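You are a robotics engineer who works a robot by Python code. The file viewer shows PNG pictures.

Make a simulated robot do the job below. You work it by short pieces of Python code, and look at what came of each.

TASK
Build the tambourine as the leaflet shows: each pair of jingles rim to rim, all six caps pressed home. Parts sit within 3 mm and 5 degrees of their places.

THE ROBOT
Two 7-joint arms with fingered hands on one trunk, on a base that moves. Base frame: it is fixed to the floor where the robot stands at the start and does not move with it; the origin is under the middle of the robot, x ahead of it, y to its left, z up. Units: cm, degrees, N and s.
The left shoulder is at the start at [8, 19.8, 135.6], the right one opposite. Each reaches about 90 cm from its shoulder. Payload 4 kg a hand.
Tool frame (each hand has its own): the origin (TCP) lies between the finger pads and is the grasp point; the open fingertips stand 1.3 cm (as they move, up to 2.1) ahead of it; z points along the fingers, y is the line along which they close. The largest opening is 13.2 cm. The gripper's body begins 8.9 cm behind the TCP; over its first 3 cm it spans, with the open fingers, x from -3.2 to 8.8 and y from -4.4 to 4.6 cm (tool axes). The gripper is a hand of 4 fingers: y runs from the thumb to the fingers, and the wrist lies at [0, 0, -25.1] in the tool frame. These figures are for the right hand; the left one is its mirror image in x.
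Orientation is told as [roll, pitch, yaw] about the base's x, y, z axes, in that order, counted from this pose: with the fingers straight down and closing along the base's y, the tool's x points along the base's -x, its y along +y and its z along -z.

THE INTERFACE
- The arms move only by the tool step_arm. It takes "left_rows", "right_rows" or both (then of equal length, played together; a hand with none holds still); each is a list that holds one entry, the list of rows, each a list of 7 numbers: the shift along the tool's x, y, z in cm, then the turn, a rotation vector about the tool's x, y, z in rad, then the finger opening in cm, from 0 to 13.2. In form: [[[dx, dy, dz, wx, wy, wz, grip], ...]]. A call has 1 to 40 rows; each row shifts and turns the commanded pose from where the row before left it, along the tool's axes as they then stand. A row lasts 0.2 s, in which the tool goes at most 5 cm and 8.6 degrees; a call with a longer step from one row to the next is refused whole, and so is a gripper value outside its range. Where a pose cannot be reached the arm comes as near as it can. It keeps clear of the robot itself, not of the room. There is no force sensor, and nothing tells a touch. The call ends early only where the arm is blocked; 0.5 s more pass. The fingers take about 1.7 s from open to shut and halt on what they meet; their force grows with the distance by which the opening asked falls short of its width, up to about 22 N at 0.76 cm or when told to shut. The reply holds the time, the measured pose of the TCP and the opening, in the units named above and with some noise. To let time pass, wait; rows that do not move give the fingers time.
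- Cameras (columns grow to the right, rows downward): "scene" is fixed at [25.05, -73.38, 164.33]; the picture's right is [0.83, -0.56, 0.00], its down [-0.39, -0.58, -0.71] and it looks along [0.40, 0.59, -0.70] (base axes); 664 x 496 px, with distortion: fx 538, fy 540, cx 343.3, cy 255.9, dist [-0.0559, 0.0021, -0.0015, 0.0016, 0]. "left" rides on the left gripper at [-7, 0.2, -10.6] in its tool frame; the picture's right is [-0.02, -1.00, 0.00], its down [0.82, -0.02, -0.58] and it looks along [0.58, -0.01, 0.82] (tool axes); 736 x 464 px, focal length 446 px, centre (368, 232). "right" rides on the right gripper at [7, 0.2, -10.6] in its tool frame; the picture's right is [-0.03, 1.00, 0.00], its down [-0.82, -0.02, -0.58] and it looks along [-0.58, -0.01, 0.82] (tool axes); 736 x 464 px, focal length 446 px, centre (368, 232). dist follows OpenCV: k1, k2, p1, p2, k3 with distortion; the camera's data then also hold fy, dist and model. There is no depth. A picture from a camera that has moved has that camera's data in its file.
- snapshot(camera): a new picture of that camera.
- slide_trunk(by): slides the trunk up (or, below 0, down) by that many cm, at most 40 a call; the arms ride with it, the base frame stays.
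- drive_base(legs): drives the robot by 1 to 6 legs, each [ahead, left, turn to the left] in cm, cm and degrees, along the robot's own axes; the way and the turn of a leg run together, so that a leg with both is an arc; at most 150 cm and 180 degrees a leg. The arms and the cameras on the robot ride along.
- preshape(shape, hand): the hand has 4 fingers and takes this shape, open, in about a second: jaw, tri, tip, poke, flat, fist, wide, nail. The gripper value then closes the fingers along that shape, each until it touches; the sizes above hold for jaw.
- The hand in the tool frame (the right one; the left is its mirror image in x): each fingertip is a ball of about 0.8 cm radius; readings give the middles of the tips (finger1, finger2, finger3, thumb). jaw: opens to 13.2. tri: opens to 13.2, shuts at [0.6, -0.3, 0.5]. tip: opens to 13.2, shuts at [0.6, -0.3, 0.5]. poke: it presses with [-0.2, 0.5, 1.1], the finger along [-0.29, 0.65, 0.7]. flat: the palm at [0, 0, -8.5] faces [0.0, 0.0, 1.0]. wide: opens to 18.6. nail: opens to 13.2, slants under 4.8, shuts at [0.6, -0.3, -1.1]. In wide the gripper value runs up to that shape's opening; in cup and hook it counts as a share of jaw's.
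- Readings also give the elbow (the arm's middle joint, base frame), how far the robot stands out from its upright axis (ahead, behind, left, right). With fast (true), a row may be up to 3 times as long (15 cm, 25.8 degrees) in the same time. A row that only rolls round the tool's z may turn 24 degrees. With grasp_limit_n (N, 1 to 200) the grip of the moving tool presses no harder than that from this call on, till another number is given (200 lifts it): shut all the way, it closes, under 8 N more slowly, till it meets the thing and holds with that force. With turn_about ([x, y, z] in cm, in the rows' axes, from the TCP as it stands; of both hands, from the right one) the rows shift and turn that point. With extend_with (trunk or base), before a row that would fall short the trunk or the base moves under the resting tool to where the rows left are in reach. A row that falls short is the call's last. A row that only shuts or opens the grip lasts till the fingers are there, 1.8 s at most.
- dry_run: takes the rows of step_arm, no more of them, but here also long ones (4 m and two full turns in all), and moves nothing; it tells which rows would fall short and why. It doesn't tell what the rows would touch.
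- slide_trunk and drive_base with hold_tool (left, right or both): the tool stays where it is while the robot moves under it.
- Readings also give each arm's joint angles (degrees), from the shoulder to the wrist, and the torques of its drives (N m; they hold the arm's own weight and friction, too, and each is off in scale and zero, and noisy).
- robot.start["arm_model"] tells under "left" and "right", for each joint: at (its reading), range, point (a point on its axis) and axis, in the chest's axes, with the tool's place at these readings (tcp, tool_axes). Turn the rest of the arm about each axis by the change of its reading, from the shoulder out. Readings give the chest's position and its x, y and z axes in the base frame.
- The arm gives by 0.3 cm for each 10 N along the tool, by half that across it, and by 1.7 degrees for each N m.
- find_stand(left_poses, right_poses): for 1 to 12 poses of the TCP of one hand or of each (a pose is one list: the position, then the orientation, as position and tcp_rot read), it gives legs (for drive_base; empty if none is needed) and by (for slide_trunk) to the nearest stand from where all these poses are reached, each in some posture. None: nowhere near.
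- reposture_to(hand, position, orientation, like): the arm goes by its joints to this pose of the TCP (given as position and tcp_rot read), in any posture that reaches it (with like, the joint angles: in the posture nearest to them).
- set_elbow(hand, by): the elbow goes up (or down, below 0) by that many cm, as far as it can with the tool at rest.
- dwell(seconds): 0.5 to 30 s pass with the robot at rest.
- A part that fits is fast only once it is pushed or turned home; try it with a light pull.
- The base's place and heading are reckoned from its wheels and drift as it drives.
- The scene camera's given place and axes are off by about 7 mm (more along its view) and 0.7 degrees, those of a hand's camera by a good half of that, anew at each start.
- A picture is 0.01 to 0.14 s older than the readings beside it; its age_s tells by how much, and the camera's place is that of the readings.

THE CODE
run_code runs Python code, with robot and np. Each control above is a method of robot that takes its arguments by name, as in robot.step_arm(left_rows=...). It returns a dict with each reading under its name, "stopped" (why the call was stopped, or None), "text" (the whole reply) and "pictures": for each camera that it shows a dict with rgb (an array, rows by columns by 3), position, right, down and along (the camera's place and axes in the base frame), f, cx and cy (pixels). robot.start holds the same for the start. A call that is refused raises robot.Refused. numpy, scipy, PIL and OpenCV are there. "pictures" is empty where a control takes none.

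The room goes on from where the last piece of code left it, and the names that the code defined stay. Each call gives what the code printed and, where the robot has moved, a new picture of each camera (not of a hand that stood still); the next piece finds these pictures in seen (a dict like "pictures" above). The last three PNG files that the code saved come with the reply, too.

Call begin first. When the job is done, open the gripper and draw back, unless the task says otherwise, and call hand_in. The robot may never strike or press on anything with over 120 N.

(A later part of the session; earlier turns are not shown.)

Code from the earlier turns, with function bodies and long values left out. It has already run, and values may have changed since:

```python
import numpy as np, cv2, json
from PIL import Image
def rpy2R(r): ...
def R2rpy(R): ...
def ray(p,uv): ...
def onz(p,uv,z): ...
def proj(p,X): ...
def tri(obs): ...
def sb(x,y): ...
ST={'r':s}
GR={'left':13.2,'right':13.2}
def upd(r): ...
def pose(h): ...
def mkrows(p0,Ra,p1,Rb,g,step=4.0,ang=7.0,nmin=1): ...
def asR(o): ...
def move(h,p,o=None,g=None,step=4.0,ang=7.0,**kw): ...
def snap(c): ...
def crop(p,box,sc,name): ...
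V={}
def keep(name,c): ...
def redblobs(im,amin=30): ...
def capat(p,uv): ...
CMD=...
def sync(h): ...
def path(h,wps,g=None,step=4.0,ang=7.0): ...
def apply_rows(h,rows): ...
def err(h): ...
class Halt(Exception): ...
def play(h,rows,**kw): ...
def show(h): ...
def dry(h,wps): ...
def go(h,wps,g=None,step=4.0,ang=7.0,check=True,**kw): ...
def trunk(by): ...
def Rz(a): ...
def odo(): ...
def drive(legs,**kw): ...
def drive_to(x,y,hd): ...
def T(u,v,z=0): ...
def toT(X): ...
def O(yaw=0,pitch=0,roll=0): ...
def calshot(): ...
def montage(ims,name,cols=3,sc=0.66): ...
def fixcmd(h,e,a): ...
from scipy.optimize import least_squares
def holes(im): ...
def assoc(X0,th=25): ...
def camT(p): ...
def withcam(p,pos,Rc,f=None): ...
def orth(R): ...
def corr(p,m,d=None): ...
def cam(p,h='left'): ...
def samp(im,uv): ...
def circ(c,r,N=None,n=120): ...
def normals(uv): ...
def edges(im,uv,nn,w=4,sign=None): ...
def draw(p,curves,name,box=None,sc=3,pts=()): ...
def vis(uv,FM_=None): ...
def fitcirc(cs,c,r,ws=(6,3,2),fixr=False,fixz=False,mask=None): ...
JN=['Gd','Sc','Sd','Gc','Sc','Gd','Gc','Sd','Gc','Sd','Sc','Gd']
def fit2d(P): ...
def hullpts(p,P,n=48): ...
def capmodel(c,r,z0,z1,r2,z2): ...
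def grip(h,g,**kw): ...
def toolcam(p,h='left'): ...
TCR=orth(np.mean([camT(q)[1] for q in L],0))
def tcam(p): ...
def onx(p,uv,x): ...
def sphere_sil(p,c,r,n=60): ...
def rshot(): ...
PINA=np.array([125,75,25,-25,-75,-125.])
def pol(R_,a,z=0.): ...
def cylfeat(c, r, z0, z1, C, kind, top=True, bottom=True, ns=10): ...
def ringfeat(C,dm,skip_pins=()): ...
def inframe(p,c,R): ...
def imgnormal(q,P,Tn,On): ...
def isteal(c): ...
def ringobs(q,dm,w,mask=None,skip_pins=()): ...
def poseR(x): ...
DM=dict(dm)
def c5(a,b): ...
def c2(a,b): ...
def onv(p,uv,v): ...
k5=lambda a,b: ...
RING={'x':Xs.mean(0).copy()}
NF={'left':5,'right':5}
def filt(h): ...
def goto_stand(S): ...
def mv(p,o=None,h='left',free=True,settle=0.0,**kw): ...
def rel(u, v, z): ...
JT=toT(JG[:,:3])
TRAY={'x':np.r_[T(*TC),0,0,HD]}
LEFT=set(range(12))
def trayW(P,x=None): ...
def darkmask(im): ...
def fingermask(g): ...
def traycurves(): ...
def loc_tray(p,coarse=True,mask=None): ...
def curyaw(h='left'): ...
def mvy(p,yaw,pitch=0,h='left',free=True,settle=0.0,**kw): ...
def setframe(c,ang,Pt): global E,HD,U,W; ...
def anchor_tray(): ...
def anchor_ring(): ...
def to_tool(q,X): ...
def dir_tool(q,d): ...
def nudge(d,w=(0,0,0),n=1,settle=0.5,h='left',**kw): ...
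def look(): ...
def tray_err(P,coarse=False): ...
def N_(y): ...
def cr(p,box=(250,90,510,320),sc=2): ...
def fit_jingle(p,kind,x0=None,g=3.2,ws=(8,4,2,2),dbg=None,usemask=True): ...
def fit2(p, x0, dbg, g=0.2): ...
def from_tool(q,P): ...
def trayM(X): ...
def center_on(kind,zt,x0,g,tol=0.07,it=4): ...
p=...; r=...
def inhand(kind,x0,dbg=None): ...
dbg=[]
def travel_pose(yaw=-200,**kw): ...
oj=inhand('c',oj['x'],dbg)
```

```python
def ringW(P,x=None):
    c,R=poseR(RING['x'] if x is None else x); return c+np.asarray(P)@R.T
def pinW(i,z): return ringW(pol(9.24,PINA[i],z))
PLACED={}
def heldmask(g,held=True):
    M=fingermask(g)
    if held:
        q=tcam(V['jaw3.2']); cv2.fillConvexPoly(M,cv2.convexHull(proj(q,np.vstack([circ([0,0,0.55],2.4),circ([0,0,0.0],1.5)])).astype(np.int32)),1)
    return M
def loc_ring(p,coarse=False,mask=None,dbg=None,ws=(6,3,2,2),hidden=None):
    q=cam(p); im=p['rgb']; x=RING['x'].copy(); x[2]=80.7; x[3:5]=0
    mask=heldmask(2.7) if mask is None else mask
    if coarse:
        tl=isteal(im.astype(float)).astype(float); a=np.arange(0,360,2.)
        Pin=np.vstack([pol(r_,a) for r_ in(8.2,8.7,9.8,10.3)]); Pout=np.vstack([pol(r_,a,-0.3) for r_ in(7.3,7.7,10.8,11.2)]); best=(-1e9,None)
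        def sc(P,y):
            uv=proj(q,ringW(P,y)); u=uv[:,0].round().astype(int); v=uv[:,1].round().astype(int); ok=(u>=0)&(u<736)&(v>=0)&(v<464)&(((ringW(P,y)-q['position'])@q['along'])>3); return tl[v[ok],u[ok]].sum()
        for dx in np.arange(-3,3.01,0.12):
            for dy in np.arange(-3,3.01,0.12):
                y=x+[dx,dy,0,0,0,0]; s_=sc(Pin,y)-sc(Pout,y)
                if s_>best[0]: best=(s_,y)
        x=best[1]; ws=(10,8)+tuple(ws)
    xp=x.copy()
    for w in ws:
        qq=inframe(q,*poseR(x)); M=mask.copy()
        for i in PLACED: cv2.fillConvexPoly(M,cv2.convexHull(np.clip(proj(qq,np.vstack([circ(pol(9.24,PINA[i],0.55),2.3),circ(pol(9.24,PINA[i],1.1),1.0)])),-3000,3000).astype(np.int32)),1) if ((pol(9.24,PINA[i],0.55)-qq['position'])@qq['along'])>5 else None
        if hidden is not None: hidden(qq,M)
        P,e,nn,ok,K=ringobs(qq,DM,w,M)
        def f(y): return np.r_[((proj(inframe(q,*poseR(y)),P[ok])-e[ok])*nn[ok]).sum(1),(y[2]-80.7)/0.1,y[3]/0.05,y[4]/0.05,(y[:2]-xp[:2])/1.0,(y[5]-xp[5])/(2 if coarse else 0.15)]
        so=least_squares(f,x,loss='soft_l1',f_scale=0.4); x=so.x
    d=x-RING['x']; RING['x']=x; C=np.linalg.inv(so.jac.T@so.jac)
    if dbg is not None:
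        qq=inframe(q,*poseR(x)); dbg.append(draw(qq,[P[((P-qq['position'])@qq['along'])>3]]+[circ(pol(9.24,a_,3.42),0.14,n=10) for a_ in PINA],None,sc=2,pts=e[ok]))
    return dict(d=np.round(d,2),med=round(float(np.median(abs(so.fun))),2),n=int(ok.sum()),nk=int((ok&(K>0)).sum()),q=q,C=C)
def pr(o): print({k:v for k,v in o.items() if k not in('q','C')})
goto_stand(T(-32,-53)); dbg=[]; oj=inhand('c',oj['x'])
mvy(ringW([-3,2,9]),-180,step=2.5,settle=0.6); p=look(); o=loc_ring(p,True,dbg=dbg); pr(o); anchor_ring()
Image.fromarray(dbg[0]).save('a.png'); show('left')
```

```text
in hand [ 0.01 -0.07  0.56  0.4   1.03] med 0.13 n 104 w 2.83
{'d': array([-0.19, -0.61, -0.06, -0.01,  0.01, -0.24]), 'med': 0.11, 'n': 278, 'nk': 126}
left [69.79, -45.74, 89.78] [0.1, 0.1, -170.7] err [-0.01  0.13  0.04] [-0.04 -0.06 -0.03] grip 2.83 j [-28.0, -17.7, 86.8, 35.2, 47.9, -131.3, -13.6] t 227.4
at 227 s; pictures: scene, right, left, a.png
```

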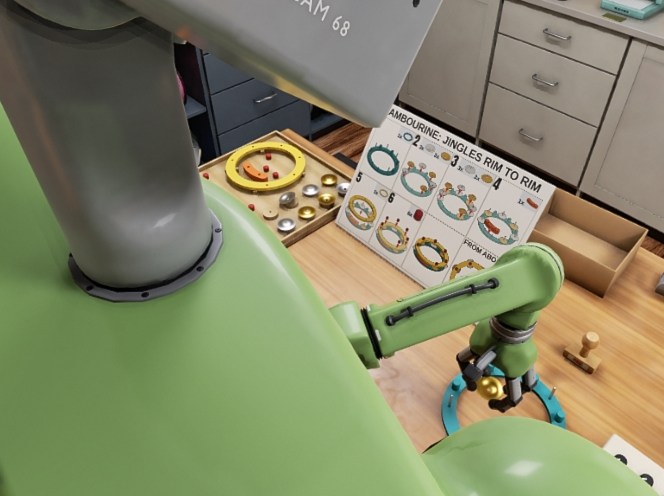

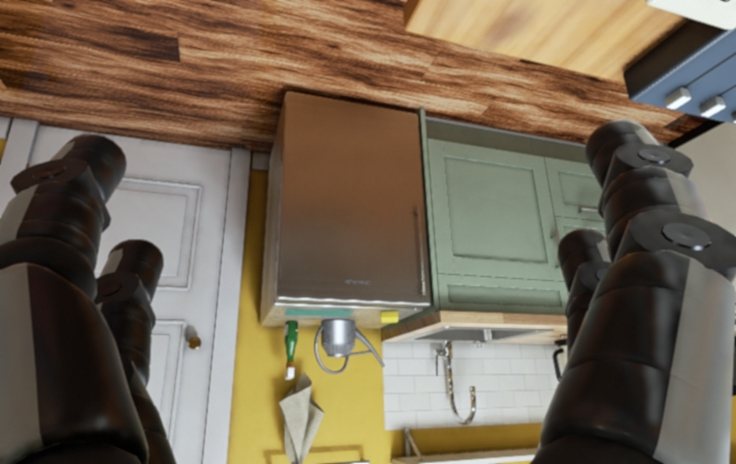

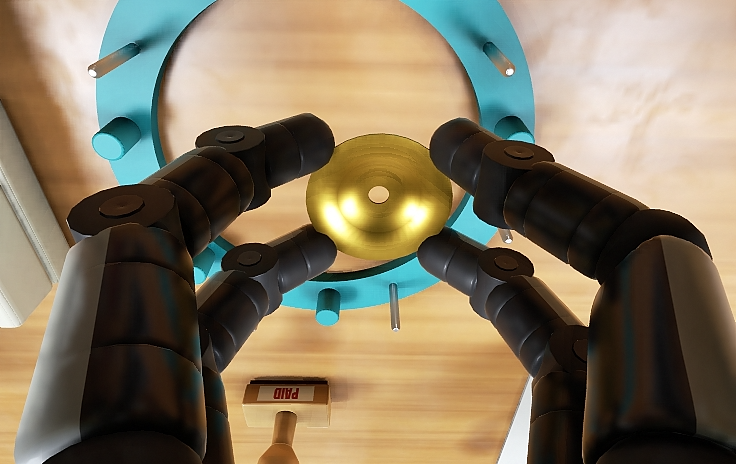

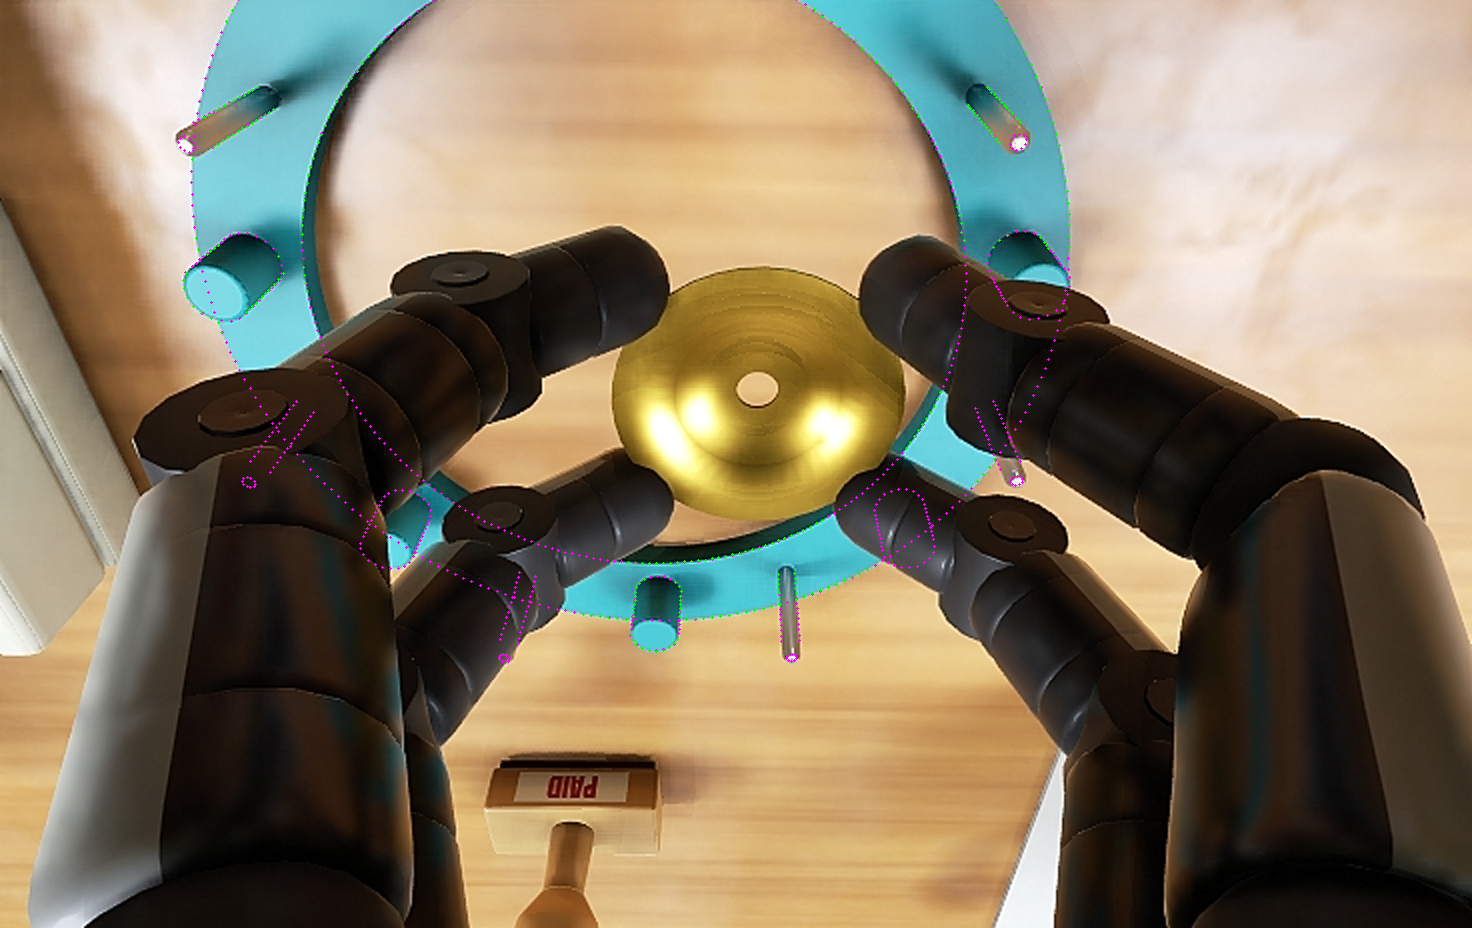

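```python
PYAW=[-143,-193,-243,-113,-180,-208]
def pin_err(i,kind,oj,dbg=None,z=3.42):
    p=look(); o=loc_ring(p,dbg=dbg); o2=fit_jingle(p,kind,x0=oj['x'],g=2.7,ws=(4,2,2))
    t=to_tool(o['q'],pinW(i,z)); d=t-oj['hole']
    J=np.array([(to_tool(o['q'],ringW(pol(9.24,PINA[i],z),RING['x']+1e-3*np.eye(6)[k]))-t)/1e-3 for k in range(6)]).T
    sd=0.3*np.sqrt(np.diag(J@o['C']@J.T))
    print('  tip-hole',d,'sd',np.round(sd,3).tolist(),'med',o['med'],'n',o['n'],o['nk'],'| jingle',o2['x'],o2['med'])
    return d,o,o2
i=1; dbg=[]
mvy(pinW(i,3.42+1.05+1.5),PYAW[i],step=2.5,settle=0.5); d,o,o2=pin_err(i,'c',oj,dbg)
nudge(d-[0,0,0.45],n=2); d,o,o2=pin_err(i,'c',oj,dbg)
Image.fromarray(dbg[-1]).save('a.png'); show('left')
```

```text
tip-hole [ 0.1  -0.02  1.51] sd [0.005, 0.002, 0.009] med 0.1 n 73 17 | jingle [ 0.02 -0.07  0.56  0.15  0.99] 0.16
  tip-hole [ 0.07 -0.02  0.38] sd [0.005, 0.002, 0.008] med 0.07 n 80 28 | jingle [ 0.03 -0.07  0.56 -0.21  0.41] 0.13
left [73.63, -38.65, 85.45] [0.0, 0.0, 176.4] err [-0.04  0.06 -0.11] [0.   0.   0.19] grip 2.83 j [-17.8, -9.8, 73.1, 37.3, 44.1, -125.3, -40.5] t 230.4
at 230 s; pictures: scene, left, a.png
```

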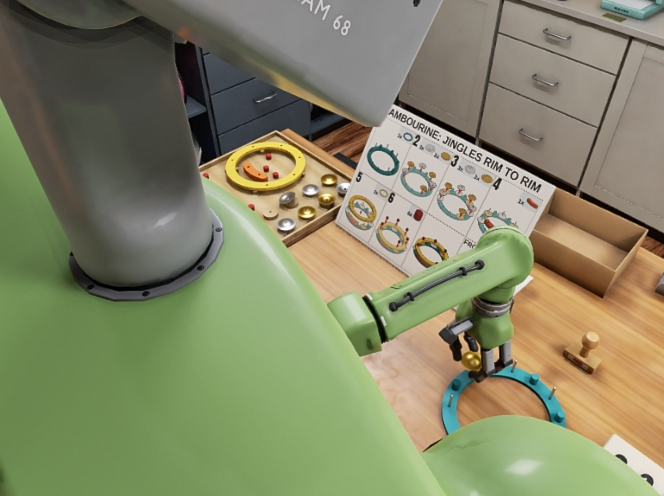

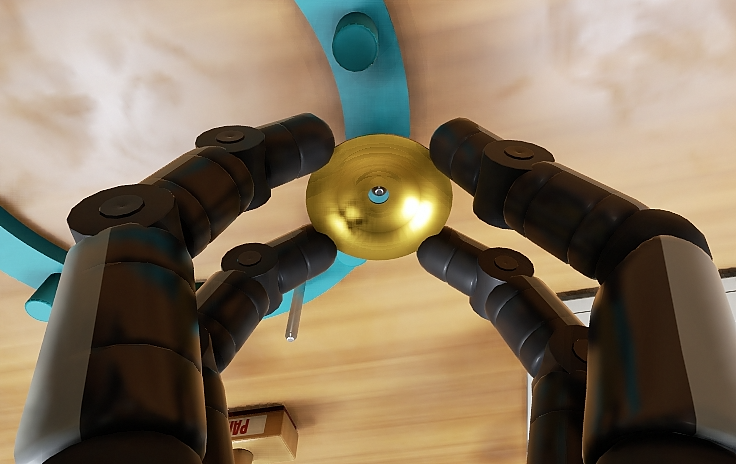

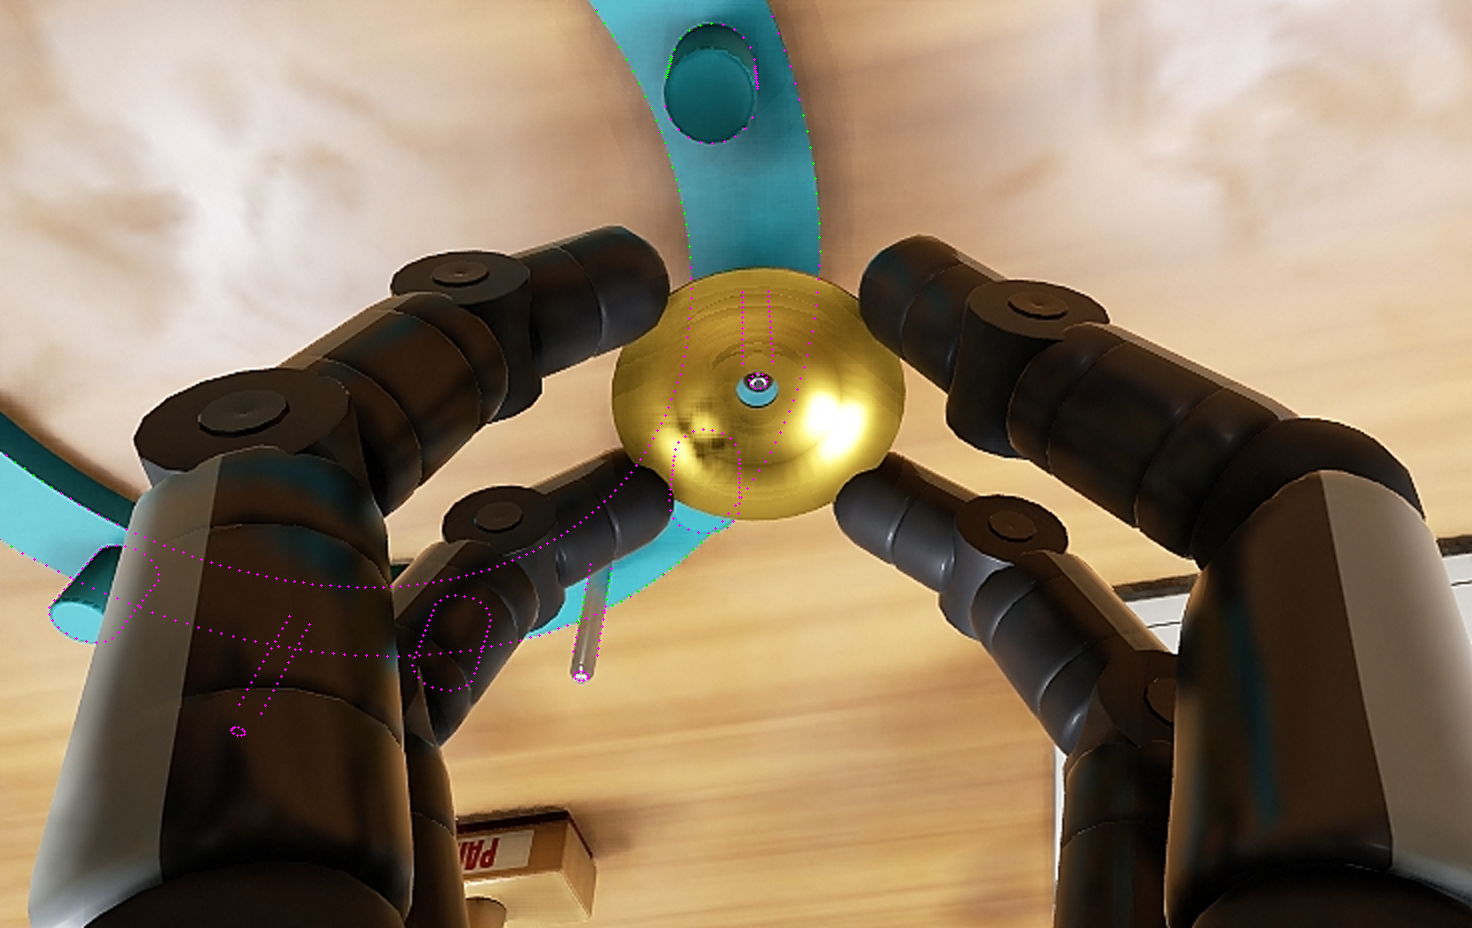

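```python
def ringobs(q,dm,w,mask=None,skip_pins=()):
    P,Tn,On,K=ringfeat(q['position'],dm,skip_pins); im=q['rgb']
    front=((P-q['position'])@q['along'])>3
    P=P.copy(); P[~front]=q['position']+q['along']*10
    uv,nn=imgnormal(q,P,Tn,On)
    wall=((proj(q,P-[0,0,dm['th']])-uv)*nn).sum(1)
    e1,g1=edges(im,uv,nn,w,sign=(0.8,-0.15,-0.45)); e2,g2=edges(im,uv,nn,w,sign=(0,-0.7,-0.7)); e3,g3=edges(im,uv,nn,w,sign=(0,0.7,0.7)); e4,g4=edges(im,uv,nn,w)
    e=e4.copy(); g=g4.copy()
    A=(K==0)&(wall<0); B=(K==0)&(wall>1.5)
    e[A]=e1[A]; g[A]=g1[A]; e[B]=e2[B]; g[B]=g2[B]; g[(K==0)&~A&~B]=0
    Q=K==2; e[Q]=e3[Q]; g[Q]=g3[Q]; Q3=K==3; e[Q3]=e1[Q3]; g[Q3]=g1[Q3]
    ci=samp(im,(e-2.5*nn)[None])[0]; co=samp(im,(e+2.5*nn)[None])[0]
    ok=front&(g>7)
    ok&=np.where(K<4,isteal(ci)|(Q&(ci[:,1]>ci[:,0]+15)),isteal(co)&(co[:,1]>80))
    wood=(co[:,0]>co[:,2]+8)&(co[:,0]>90)
    ok&=np.where(A|Q3,wood,True); ok&=np.where(Q,isteal(co)&(co[:,1]>70),True); ok&=np.where(B,ci[:,1]>75,True)
    if mask is not None: ok&=vis(uv,mask)
    return P,e,nn,ok,K
ims=[]
for zt in (0.12,-0.2,-0.7):
    nudge([d[0],d[1],d[2]-zt],n=2); d,o,o2=pin_err(i,'c',oj); ims.append(cr(V['tmp'],(300,120,460,270),3))
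    if np.abs(o2['x'][:3]-oj['x'][:3]).max()>0.15: print('moved in hand'); break
montage(ims,'a.png',3,1)
```

```text
tip-hole [-0.   -0.04  0.2 ] sd [0.004, 0.003, 0.01] med 0.09 n 88 37 | jingle [ 0.03 -0.07  0.56 -0.21  0.39] 0.13
  tip-hole [ 0.05 -0.03 -0.23] sd [0.004, 0.002, 0.007] med 0.12 n 91 41 | jingle [ 0.03 -0.06  0.55  0.18  0.51] 0.13
  tip-hole [-0.03 -0.04 -0.79] sd [0.004, 0.002, 0.007] med 0.1 n 92 45 | jingle [ 0.03 -0.06  0.54 -0.19  0.46] 0.13
at 234 s; pictures: scene, left, a.png
```

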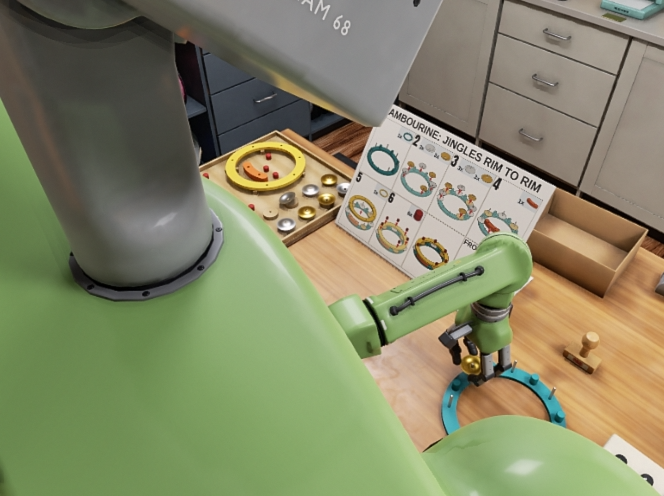

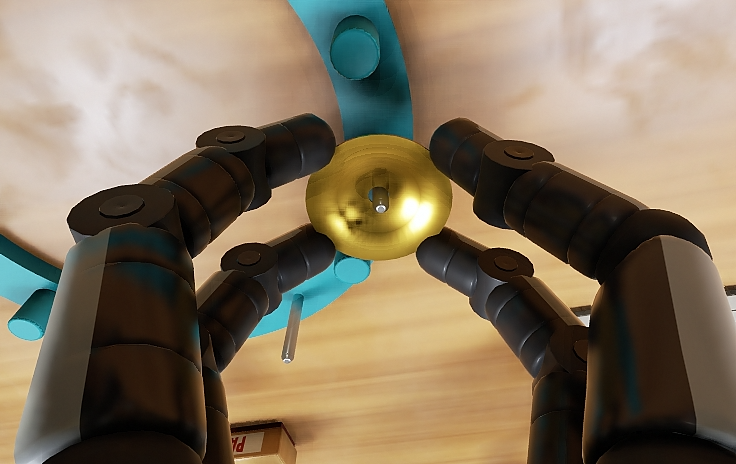

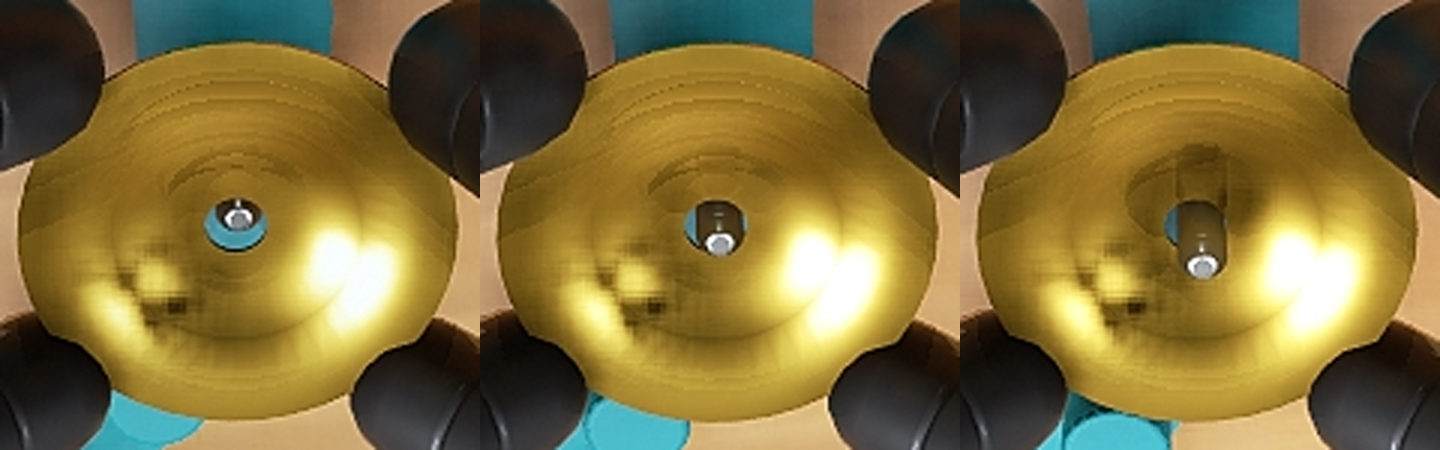

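```python
ims=[]
for zt in (-1.5,-2.3,-3.1):
    nudge([d[0],d[1],d[2]-zt],n=2); d,o,o2=pin_err(i,'c',oj); ims.append(cr(V['tmp'],(280,110,480,290),2.5))
    if np.abs(o2['x'][:3]-oj['x'][:3]).max()>0.2: print('moved in hand'); break
grip('left',3.7); upd(robot.dwell(seconds=1.0)); ims.append(cr(look(),(280,110,480,290),2.5))
def check_seat(i,kind,g,dbg=None):
    p=look(); PL=dict(PLACED); PLACED[i]=kind; o=loc_ring(p,mask=fingermask(g)); 
    zr=0.56 if kind=='c' else 0.62
    t=to_tool(o['q'],pinW(i,zr)); o2=fit_jingle(p,kind,x0=np.r_[t,0,0],g=g,dbg=dbg,ws=(6,3,2))
    c,R=poseR(RING['x']); X=(from_tool(o['q'],o2['x'][:3])-c)@R-pol(9.24,PINA[i]); Nw=R.T@camT(o['q'])[1]@TCR.T@N_(o2['x'])
    print('  seat',i,kind,'rim centre rel pin foot',X,'tilt %.1f'%np.degrees(np.arccos(abs(Nw[2]))),'med',o2['med'],o2['n']); return X
nudge([0,0,-1.5],n=3); dbg=[]; check_seat(i,'c',3.7,dbg)
nudge([0,0,-3.5],n=3); check_seat(i,'c',3.7,dbg)
montage(ims,'a.png',2,1); Image.fromarray(np.hstack(dbg)).save('b.png')
```

```text
tip-hole [-0.18  0.02 -1.53] sd [0.006, 0.002, 0.009] med 0.22 n 78 36 | jingle [ 0.03 -0.07  0.56 -0.43  0.35] 0.15
  tip-hole [ 0.07  0.01 -2.29] sd [0.006, 0.002, 0.008] med 0.13 n 79 47 | jingle [ 0.03 -0.06  0.55 -0.18  0.39] 0.15
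  tip-hole [-0.05 -0.05 -3.02] sd [0.005, 0.002, 0.007] med 0.1 n 92 53 | jingle [ 0.03 -0.06  0.54 -0.1   0.22] 0.14
  seat 1 c rim centre rel pin foot [ 0.04 -0.06  0.51] tilt 0.3 med 0.12 162
  seat 1 c rim centre rel pin foot [ 0.05 -0.06  0.52] tilt 0.2 med 0.11 180
at 243 s; pictures: scene, left, a.png, b.png
```

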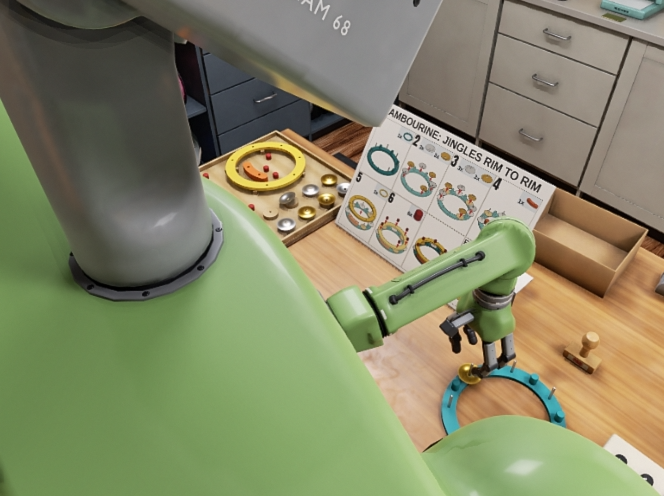

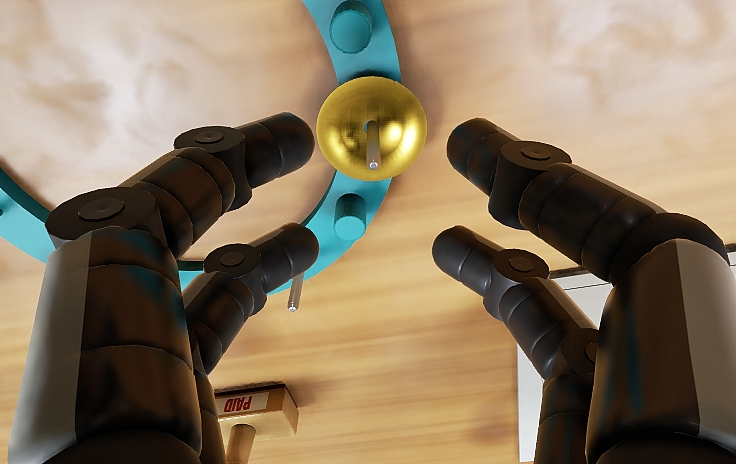

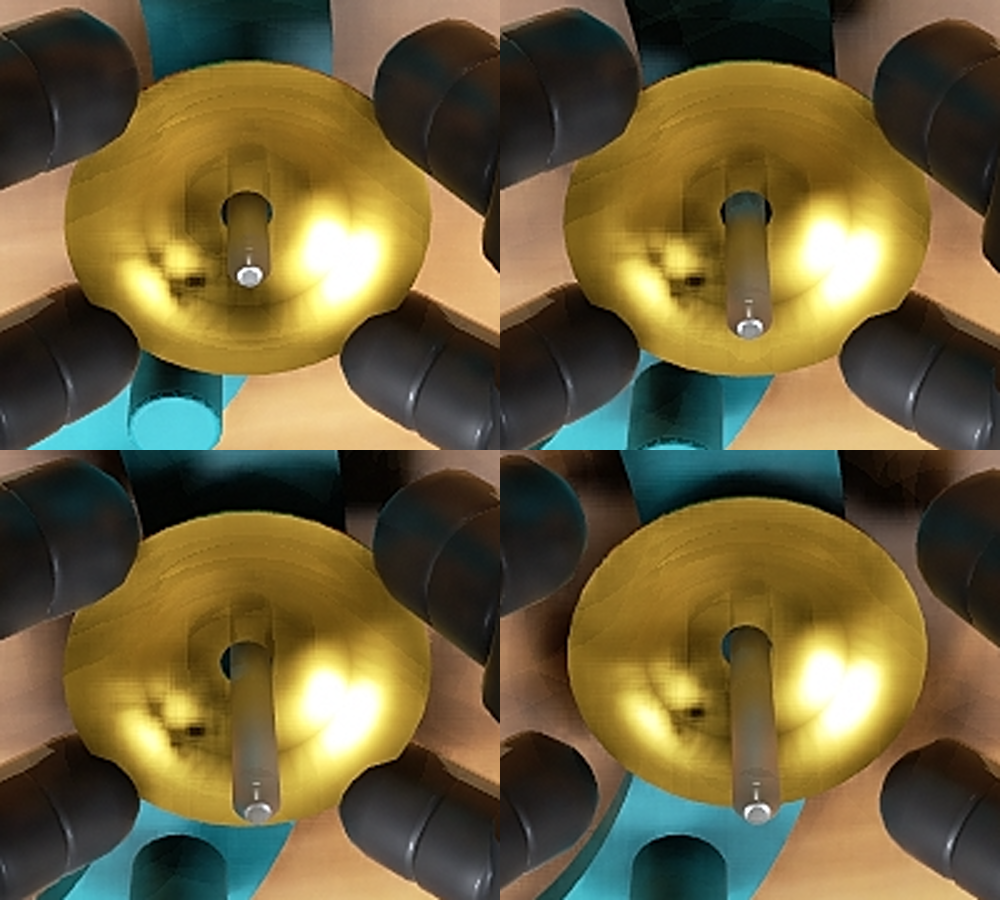

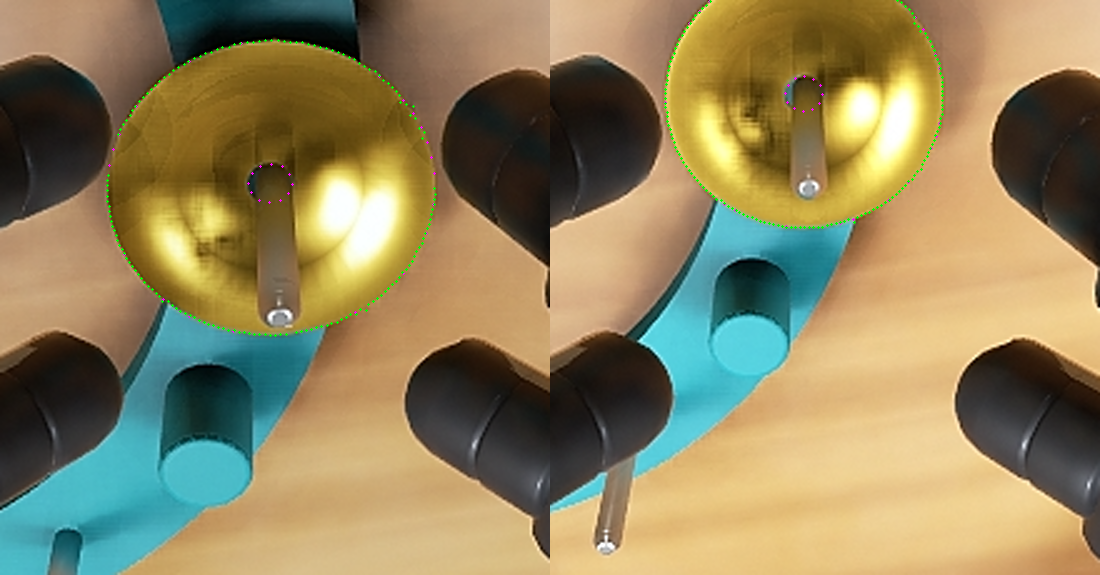

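```python
import traceback
def loc_tray(p,coarse=True,mask=None):
    q=cam(p); im=p['rgb']; mask=fingermask(GR['left']) if mask is None else mask
    C=traycurves(); x=TRAY['x'].copy(); x[2]=81.8; x[3:5]=0; xp=x.copy()
    C=[c for c in C if (((trayW(c,x)-q['position'])@q['along'])>2).all()]
    P=np.vstack(C)
    if coarse:
        g=cv2.GaussianBlur(im.astype(np.float32),(0,0),1.5); gx=cv2.Sobel(g,cv2.CV_32F,1,0)/8; gy=cv2.Sobel(g,cv2.CV_32F,0,1)/8
        nn=np.vstack([normals(proj(q,trayW(c,x))) for c in C]); best=(-1,None)
        for dth in (-1,0,1):
          PW=trayW(P,x+[0,0,0,0,0,dth])
          for dx in np.arange(-2.4,2.41,0.1):
            for dy in np.arange(-2.4,2.41,0.1):
                uv=proj(q,PW+[dx,dy,0]); u=uv[:,0].round().astype(int); v=uv[:,1].round().astype(int)
                ok=(u>=0)&(u<736)&(v>=0)&(v<464); ok[ok]=mask[v[ok],u[ok]]==0
                sc=np.minimum(np.linalg.norm(gx[v[ok],u[ok]]*nn[ok,:1]+gy[v[ok],u[ok]]*nn[ok,1:],axis=1),20).sum()
                if sc>best[0]: best=(sc,x+[dx,dy,0,0,0,dth])
        x=best[1]
    for w in (6,3,2):
        uvs=[proj(q,trayW(c,x)) for c in C]; nn=np.vstack([normals(u) for u in uvs]); uv=np.vstack(uvs)
        e,g_=edges(im,uv,nn,w); ok=(g_>8)&vis(uv,mask)
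        def f(y): return np.r_[((proj(q,trayW(P[ok],y))-e[ok])*nn[ok]).sum(1),(y[2]-81.8)/0.1,y[3]/0.05,y[4]/0.05,(y[5]-xp[5])/(0.5 if coarse else 0.05)]
        so=least_squares(f,x,loss='soft_l1',f_scale=0.5); x=so.x
    med=np.median(abs(so.fun)); d=x-TRAY['x']; TRAY['x']=x
    return dict(d=np.round(d,2),med=round(float(med),2),n=int(ok.sum()),q=q)
def set_chest(z):
    by=z-ST['r']['chest position'][2]
    if abs(by)>2.5:
        upd(robot.slide_trunk(by=float(by))); upd(robot.dwell(seconds=0.5))
        for h in CMD: sync(h); NF[h]=1
def to_travel(yaw=None,step=2.5):
    p=CMD['left'][0]
    if p[2]<88.5: go('left',[(np.r_[p[:2],89],None)],step=1.5)
    mvy(rel(55,10,90.5),curyaw() if yaw is None else yaw,step=step,ang=6)
def to_tray(P,yaw,g):
    to_travel(yaw,step=4)
    if GR['left']!=g: grip('left',g)
    goto_stand(T(min(-30.5,P[0]-58),P[1]-22))
    if P[0]>30:
        go('left',[(rel(60,12,104),None)]); set_chest(117)
    mvy(trayW(P)+[0,0,8],yaw,settle=0.6); p=look(); o=loc_tray(p); pr(o)
    if o['med']>0.5 or o['n']<70: raise Halt('tray fit poor')
    anchor_tray(); return o
def grasp_jingle(j,o,dbg):
    kind=JN[j][1]; t=to_tool(o['q'],trayW(JT[j]))
    nudge(t-[0,0,2.5]); t,o=tray_err(JT[j])
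    oj=fit_jingle(V['tmp'],kind,x0=np.r_[t,0,0],g=GR['left']); print('  hover',oj['x'],oj['med'],oj['n'])
    if oj['med']>0.4 or np.linalg.norm(oj['x'][:3]-t)>0.4 or np.abs(oj['x'][3:]).max()>4: raise Halt('hover fit')
    nudge(oj['x'][:3]-[0,0,0.75],n=3)
    oj=center_on(kind,0.55,np.r_[0,0,0.75,0,0],GR['left'],tol=0.08,it=5)
    if np.abs(oj['x'][:3]-[0,0,0.55]).max()>0.13 or oj['med']>0.4: raise Halt('not centred')
    grip('left',3.2,grasp_limit_n=2); grip('left',2.6,grasp_limit_n=2); upd(robot.dwell(seconds=1.2))
    oj=inhand(kind,oj['x'],dbg)
    if abs(oj['x'][2]-0.55)>0.2 or np.abs(oj['x'][3:]).max()>5 or oj['med']>0.4: raise Halt('grasp odd')
    nudge([0,0,-0.4],n=2); oj=inhand(kind,oj['x'],dbg)
    if abs(oj['x'][2]-0.55)>0.2 or np.abs(oj['x'][3:]).max()>5 or oj['med']>0.4: raise Halt('does not follow')
    LEFT.discard(j)
    nudge([0,0,-1.2],n=4,settle=0); go('left',[(CMD['left'][0]+[0,0,5.5],None)],step=1.2); oj=inhand(kind,oj['x'],dbg)
    if abs(oj['x'][2]-0.55)>0.25 or oj['med']>0.4: raise Halt('lost')
    return oj
def to_ring(yaw=-180,mask=None):
    if ST['r']['chest position'][2]<125:
        mvy(rel(60,12,90.5),curyaw(),step=2.5); set_chest(129); 
    to_travel(max(curyaw(),-220))
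    goto_stand(T(-32,-53))
    mvy(ringW([-3,2,9]),-180,step=2.5,settle=0.6); p=look(); o=loc_ring(p,True,mask=mask); pr(o)
    if o['med']>0.35 or o['n']<100: raise Halt('ring fit poor')
    anchor_ring(); return o
def deliver(i,kind,oj,ims,dbg,zend=None):
    to_ring()
    oj=inhand(kind,oj['x'])
    if abs(oj['x'][2]-0.55)>0.25 or oj['med']>0.4: raise Halt('lost on the way')
    thread(i,kind,oj,ims,dbg,zend)
def thread(i,kind,oj,ims,dbg,zend=None):
    mvy(pinW(i,3.42+1.05+1.5),PYAW[i],step=2.5,settle=0.5); d,o,o2=pin_err(i,kind,oj)
    if o2['med']<0.2: oj=o2
    if zend is None: zend=-3.1 if kind=='c' else -2.05
    for zt in [0.5,0.15,-0.25,-0.8]+([-1.55,-2.3,zend] if zend<-2.5 else [(zend-0.8)/2,zend]):
        if o['med']>0.35 or o['n']<40: raise Halt('ring fit poor')
        if zt==-0.25:
            for k in range(4):
                if np.hypot(d[0],d[1])<0.08 or d[2]<-0.05: break
                nudge([d[0],d[1],d[2]-0.18]); d,o,o2=pin_err(i,kind,oj)
        nudge([d[0],d[1],d[2]-zt],n=2); d,o,o2=pin_err(i,kind,oj)
        if zt in(0.15,-0.25,-0.8,zend): ims.append(cr(V['tmp'],(280,110,480,290),1.8))
        if (np.abs(o2['x'][:3]-oj['x'][:3]).max()>0.22 or np.abs(o2['x'][3:]-oj['x'][3:]).max()>5) and d[2]>-1.2: raise Halt('moved in hand')
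    grip('left',3.7); upd(robot.dwell(seconds=0.8))
    nudge([0,0,-1.5],n=3); nudge([0,0,-3.0],n=3); X=check_seat(i,kind,3.7,dbg)
ims=[];dbg=[]
o=to_tray(JT[10],-180,4.0); oj=grasp_jingle(10,o,dbg)
Image.fromarray(np.hstack(dbg)).save('a.png')
```

```text
{'d': array([-0.49,  0.76,  0.  , -0.  , -0.  ,  0.73]), 'med': 0.24, 'n': 746}
  tgt in tool [-0.02 -0.33  2.38] med 0.28 n 349 down [0. 0. 1.]
  hover [-0.02 -0.33  2.37 -0.13  0.28] 0.15 164
  off [0.02 0.03 0.25] 0.12
  off [0.01 0.07 0.09] 0.16
  off [ 0.02 -0.05 -0.01] 0.14
  in hand [-0.03 -0.09  0.47 -1.02  0.91] med 0.16 n 103 w 2.87
  in hand [-0.03 -0.09  0.48 -0.55  0.94] med 0.16 n 104 w 2.87
  in hand [-0.01 -0.09  0.47 -0.74  0.49] med 0.22 n 104 w 2.87
at 263 s; pictures: scene, right, left, a.png
```

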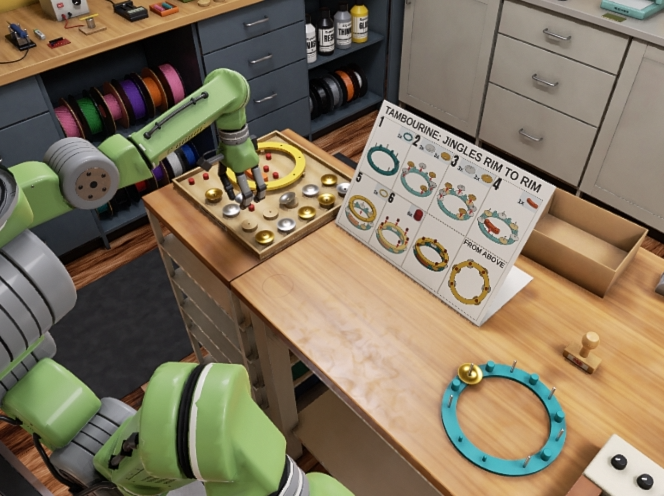

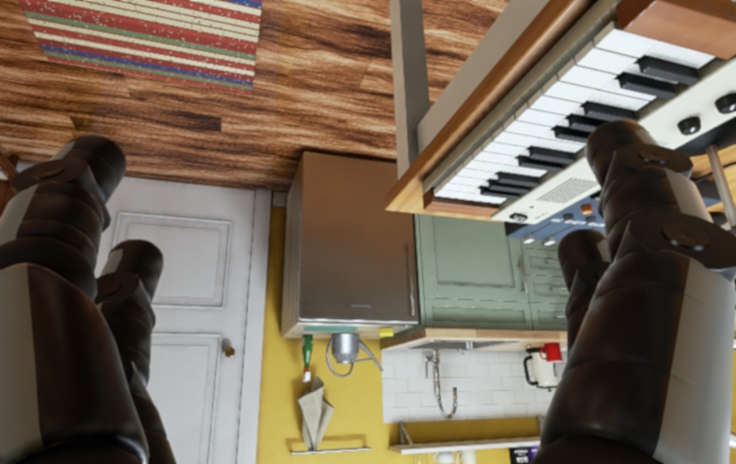

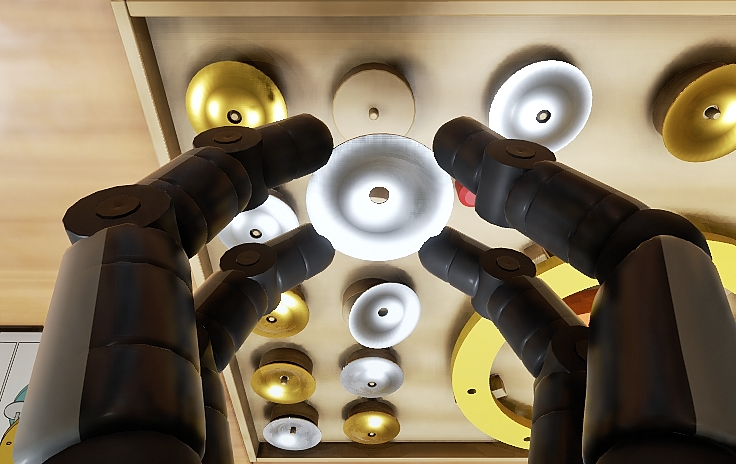

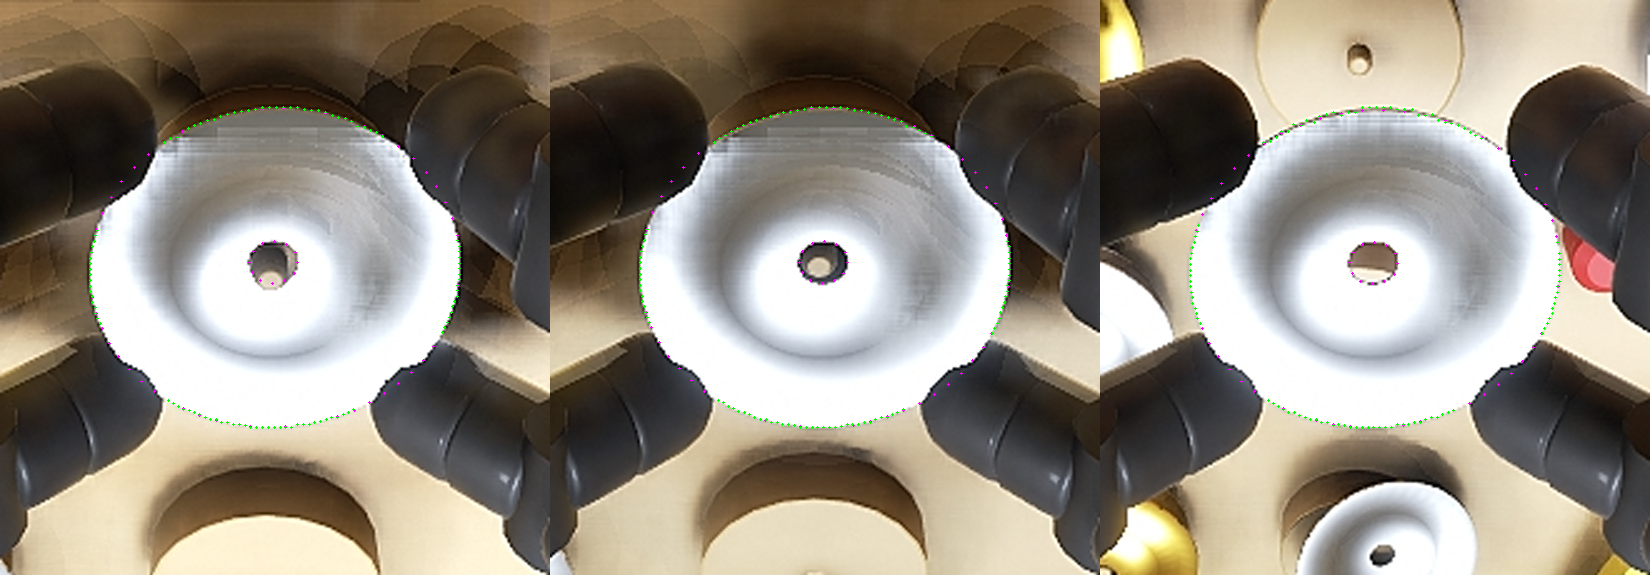

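```python
def to_ring(ub=-32,mask=None,vb=-53):
    if ST['r']['chest position'][2]<125:
        mvy(rel(60,12,90.5),curyaw(),step=2.5); set_chest(129); 
    to_travel(max(curyaw(),-220))
    goto_stand(T(ub,vb))
    mvy(ringW([-3,2,9]),-180,step=2.5,settle=0.6); p=look(); o=loc_ring(p,True,mask=mask); pr(o)
    if o['med']>0.35 or o['n']<100: raise Halt('ring fit poor')
    anchor_ring(); return o
UB=[-39,-33,-32,-32,-32,-34]
def deliver(i,kind,oj,ims,dbg,zend=None):
    to_ring(UB[i])
    oj=inhand(kind,oj['x'])
    if abs(oj['x'][2]-0.55)>0.25 or oj['med']>0.4: raise Halt('lost on the way')
    thread(i,kind,oj,ims,dbg,zend)
ims=[];dbg=[]
try: deliver(0,'c',oj,ims,dbg)
finally:
    if ims: montage(ims,'a.png',4,1)
```

```text
{'d': array([-0.3 , -0.51, -0.08, -0.  ,  0.02,  0.24]), 'med': 0.11, 'n': 295, 'nk': 151}
  in hand [-0.1  -0.09  0.37  0.2  -1.3 ] med 0.19 n 97 w 2.77
  tip-hole [0.06 0.05 1.57] sd [0.015, 0.004, 0.009] med 0.04 n 40 0 | jingle [-0.03 -0.07  0.49 -0.53  0.85] 0.17
  tip-hole [-0.04  0.13  0.34] sd [0.012, 0.003, 0.01] med 0.07 n 34 2 | jingle [-0.04 -0.07  0.47 -0.77  1.45] 0.16
Traceback (most recent call last):
  File "code57", line 17, in <module>
    try: deliver(0,'c',oj,ims,dbg)
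         ~~~~~~~^^^^^^^^^^^^^^^^^^
  File "code57", line 15, in deliver
    thread(i,kind,oj,ims,dbg,zend)
    ~~~~~~^^^^^^^^^^^^^^^^^^^^^^^^
  File "code56", line 80, in thread
    if o['med']>0.35 or o['n']<40: raise Halt('ring fit poor')
                                   ^^^^^^^^^^^^^^^^^^^^^^^^^^^
Halt: ring fit poor
at 275 s; pictures: scene, right, left
```

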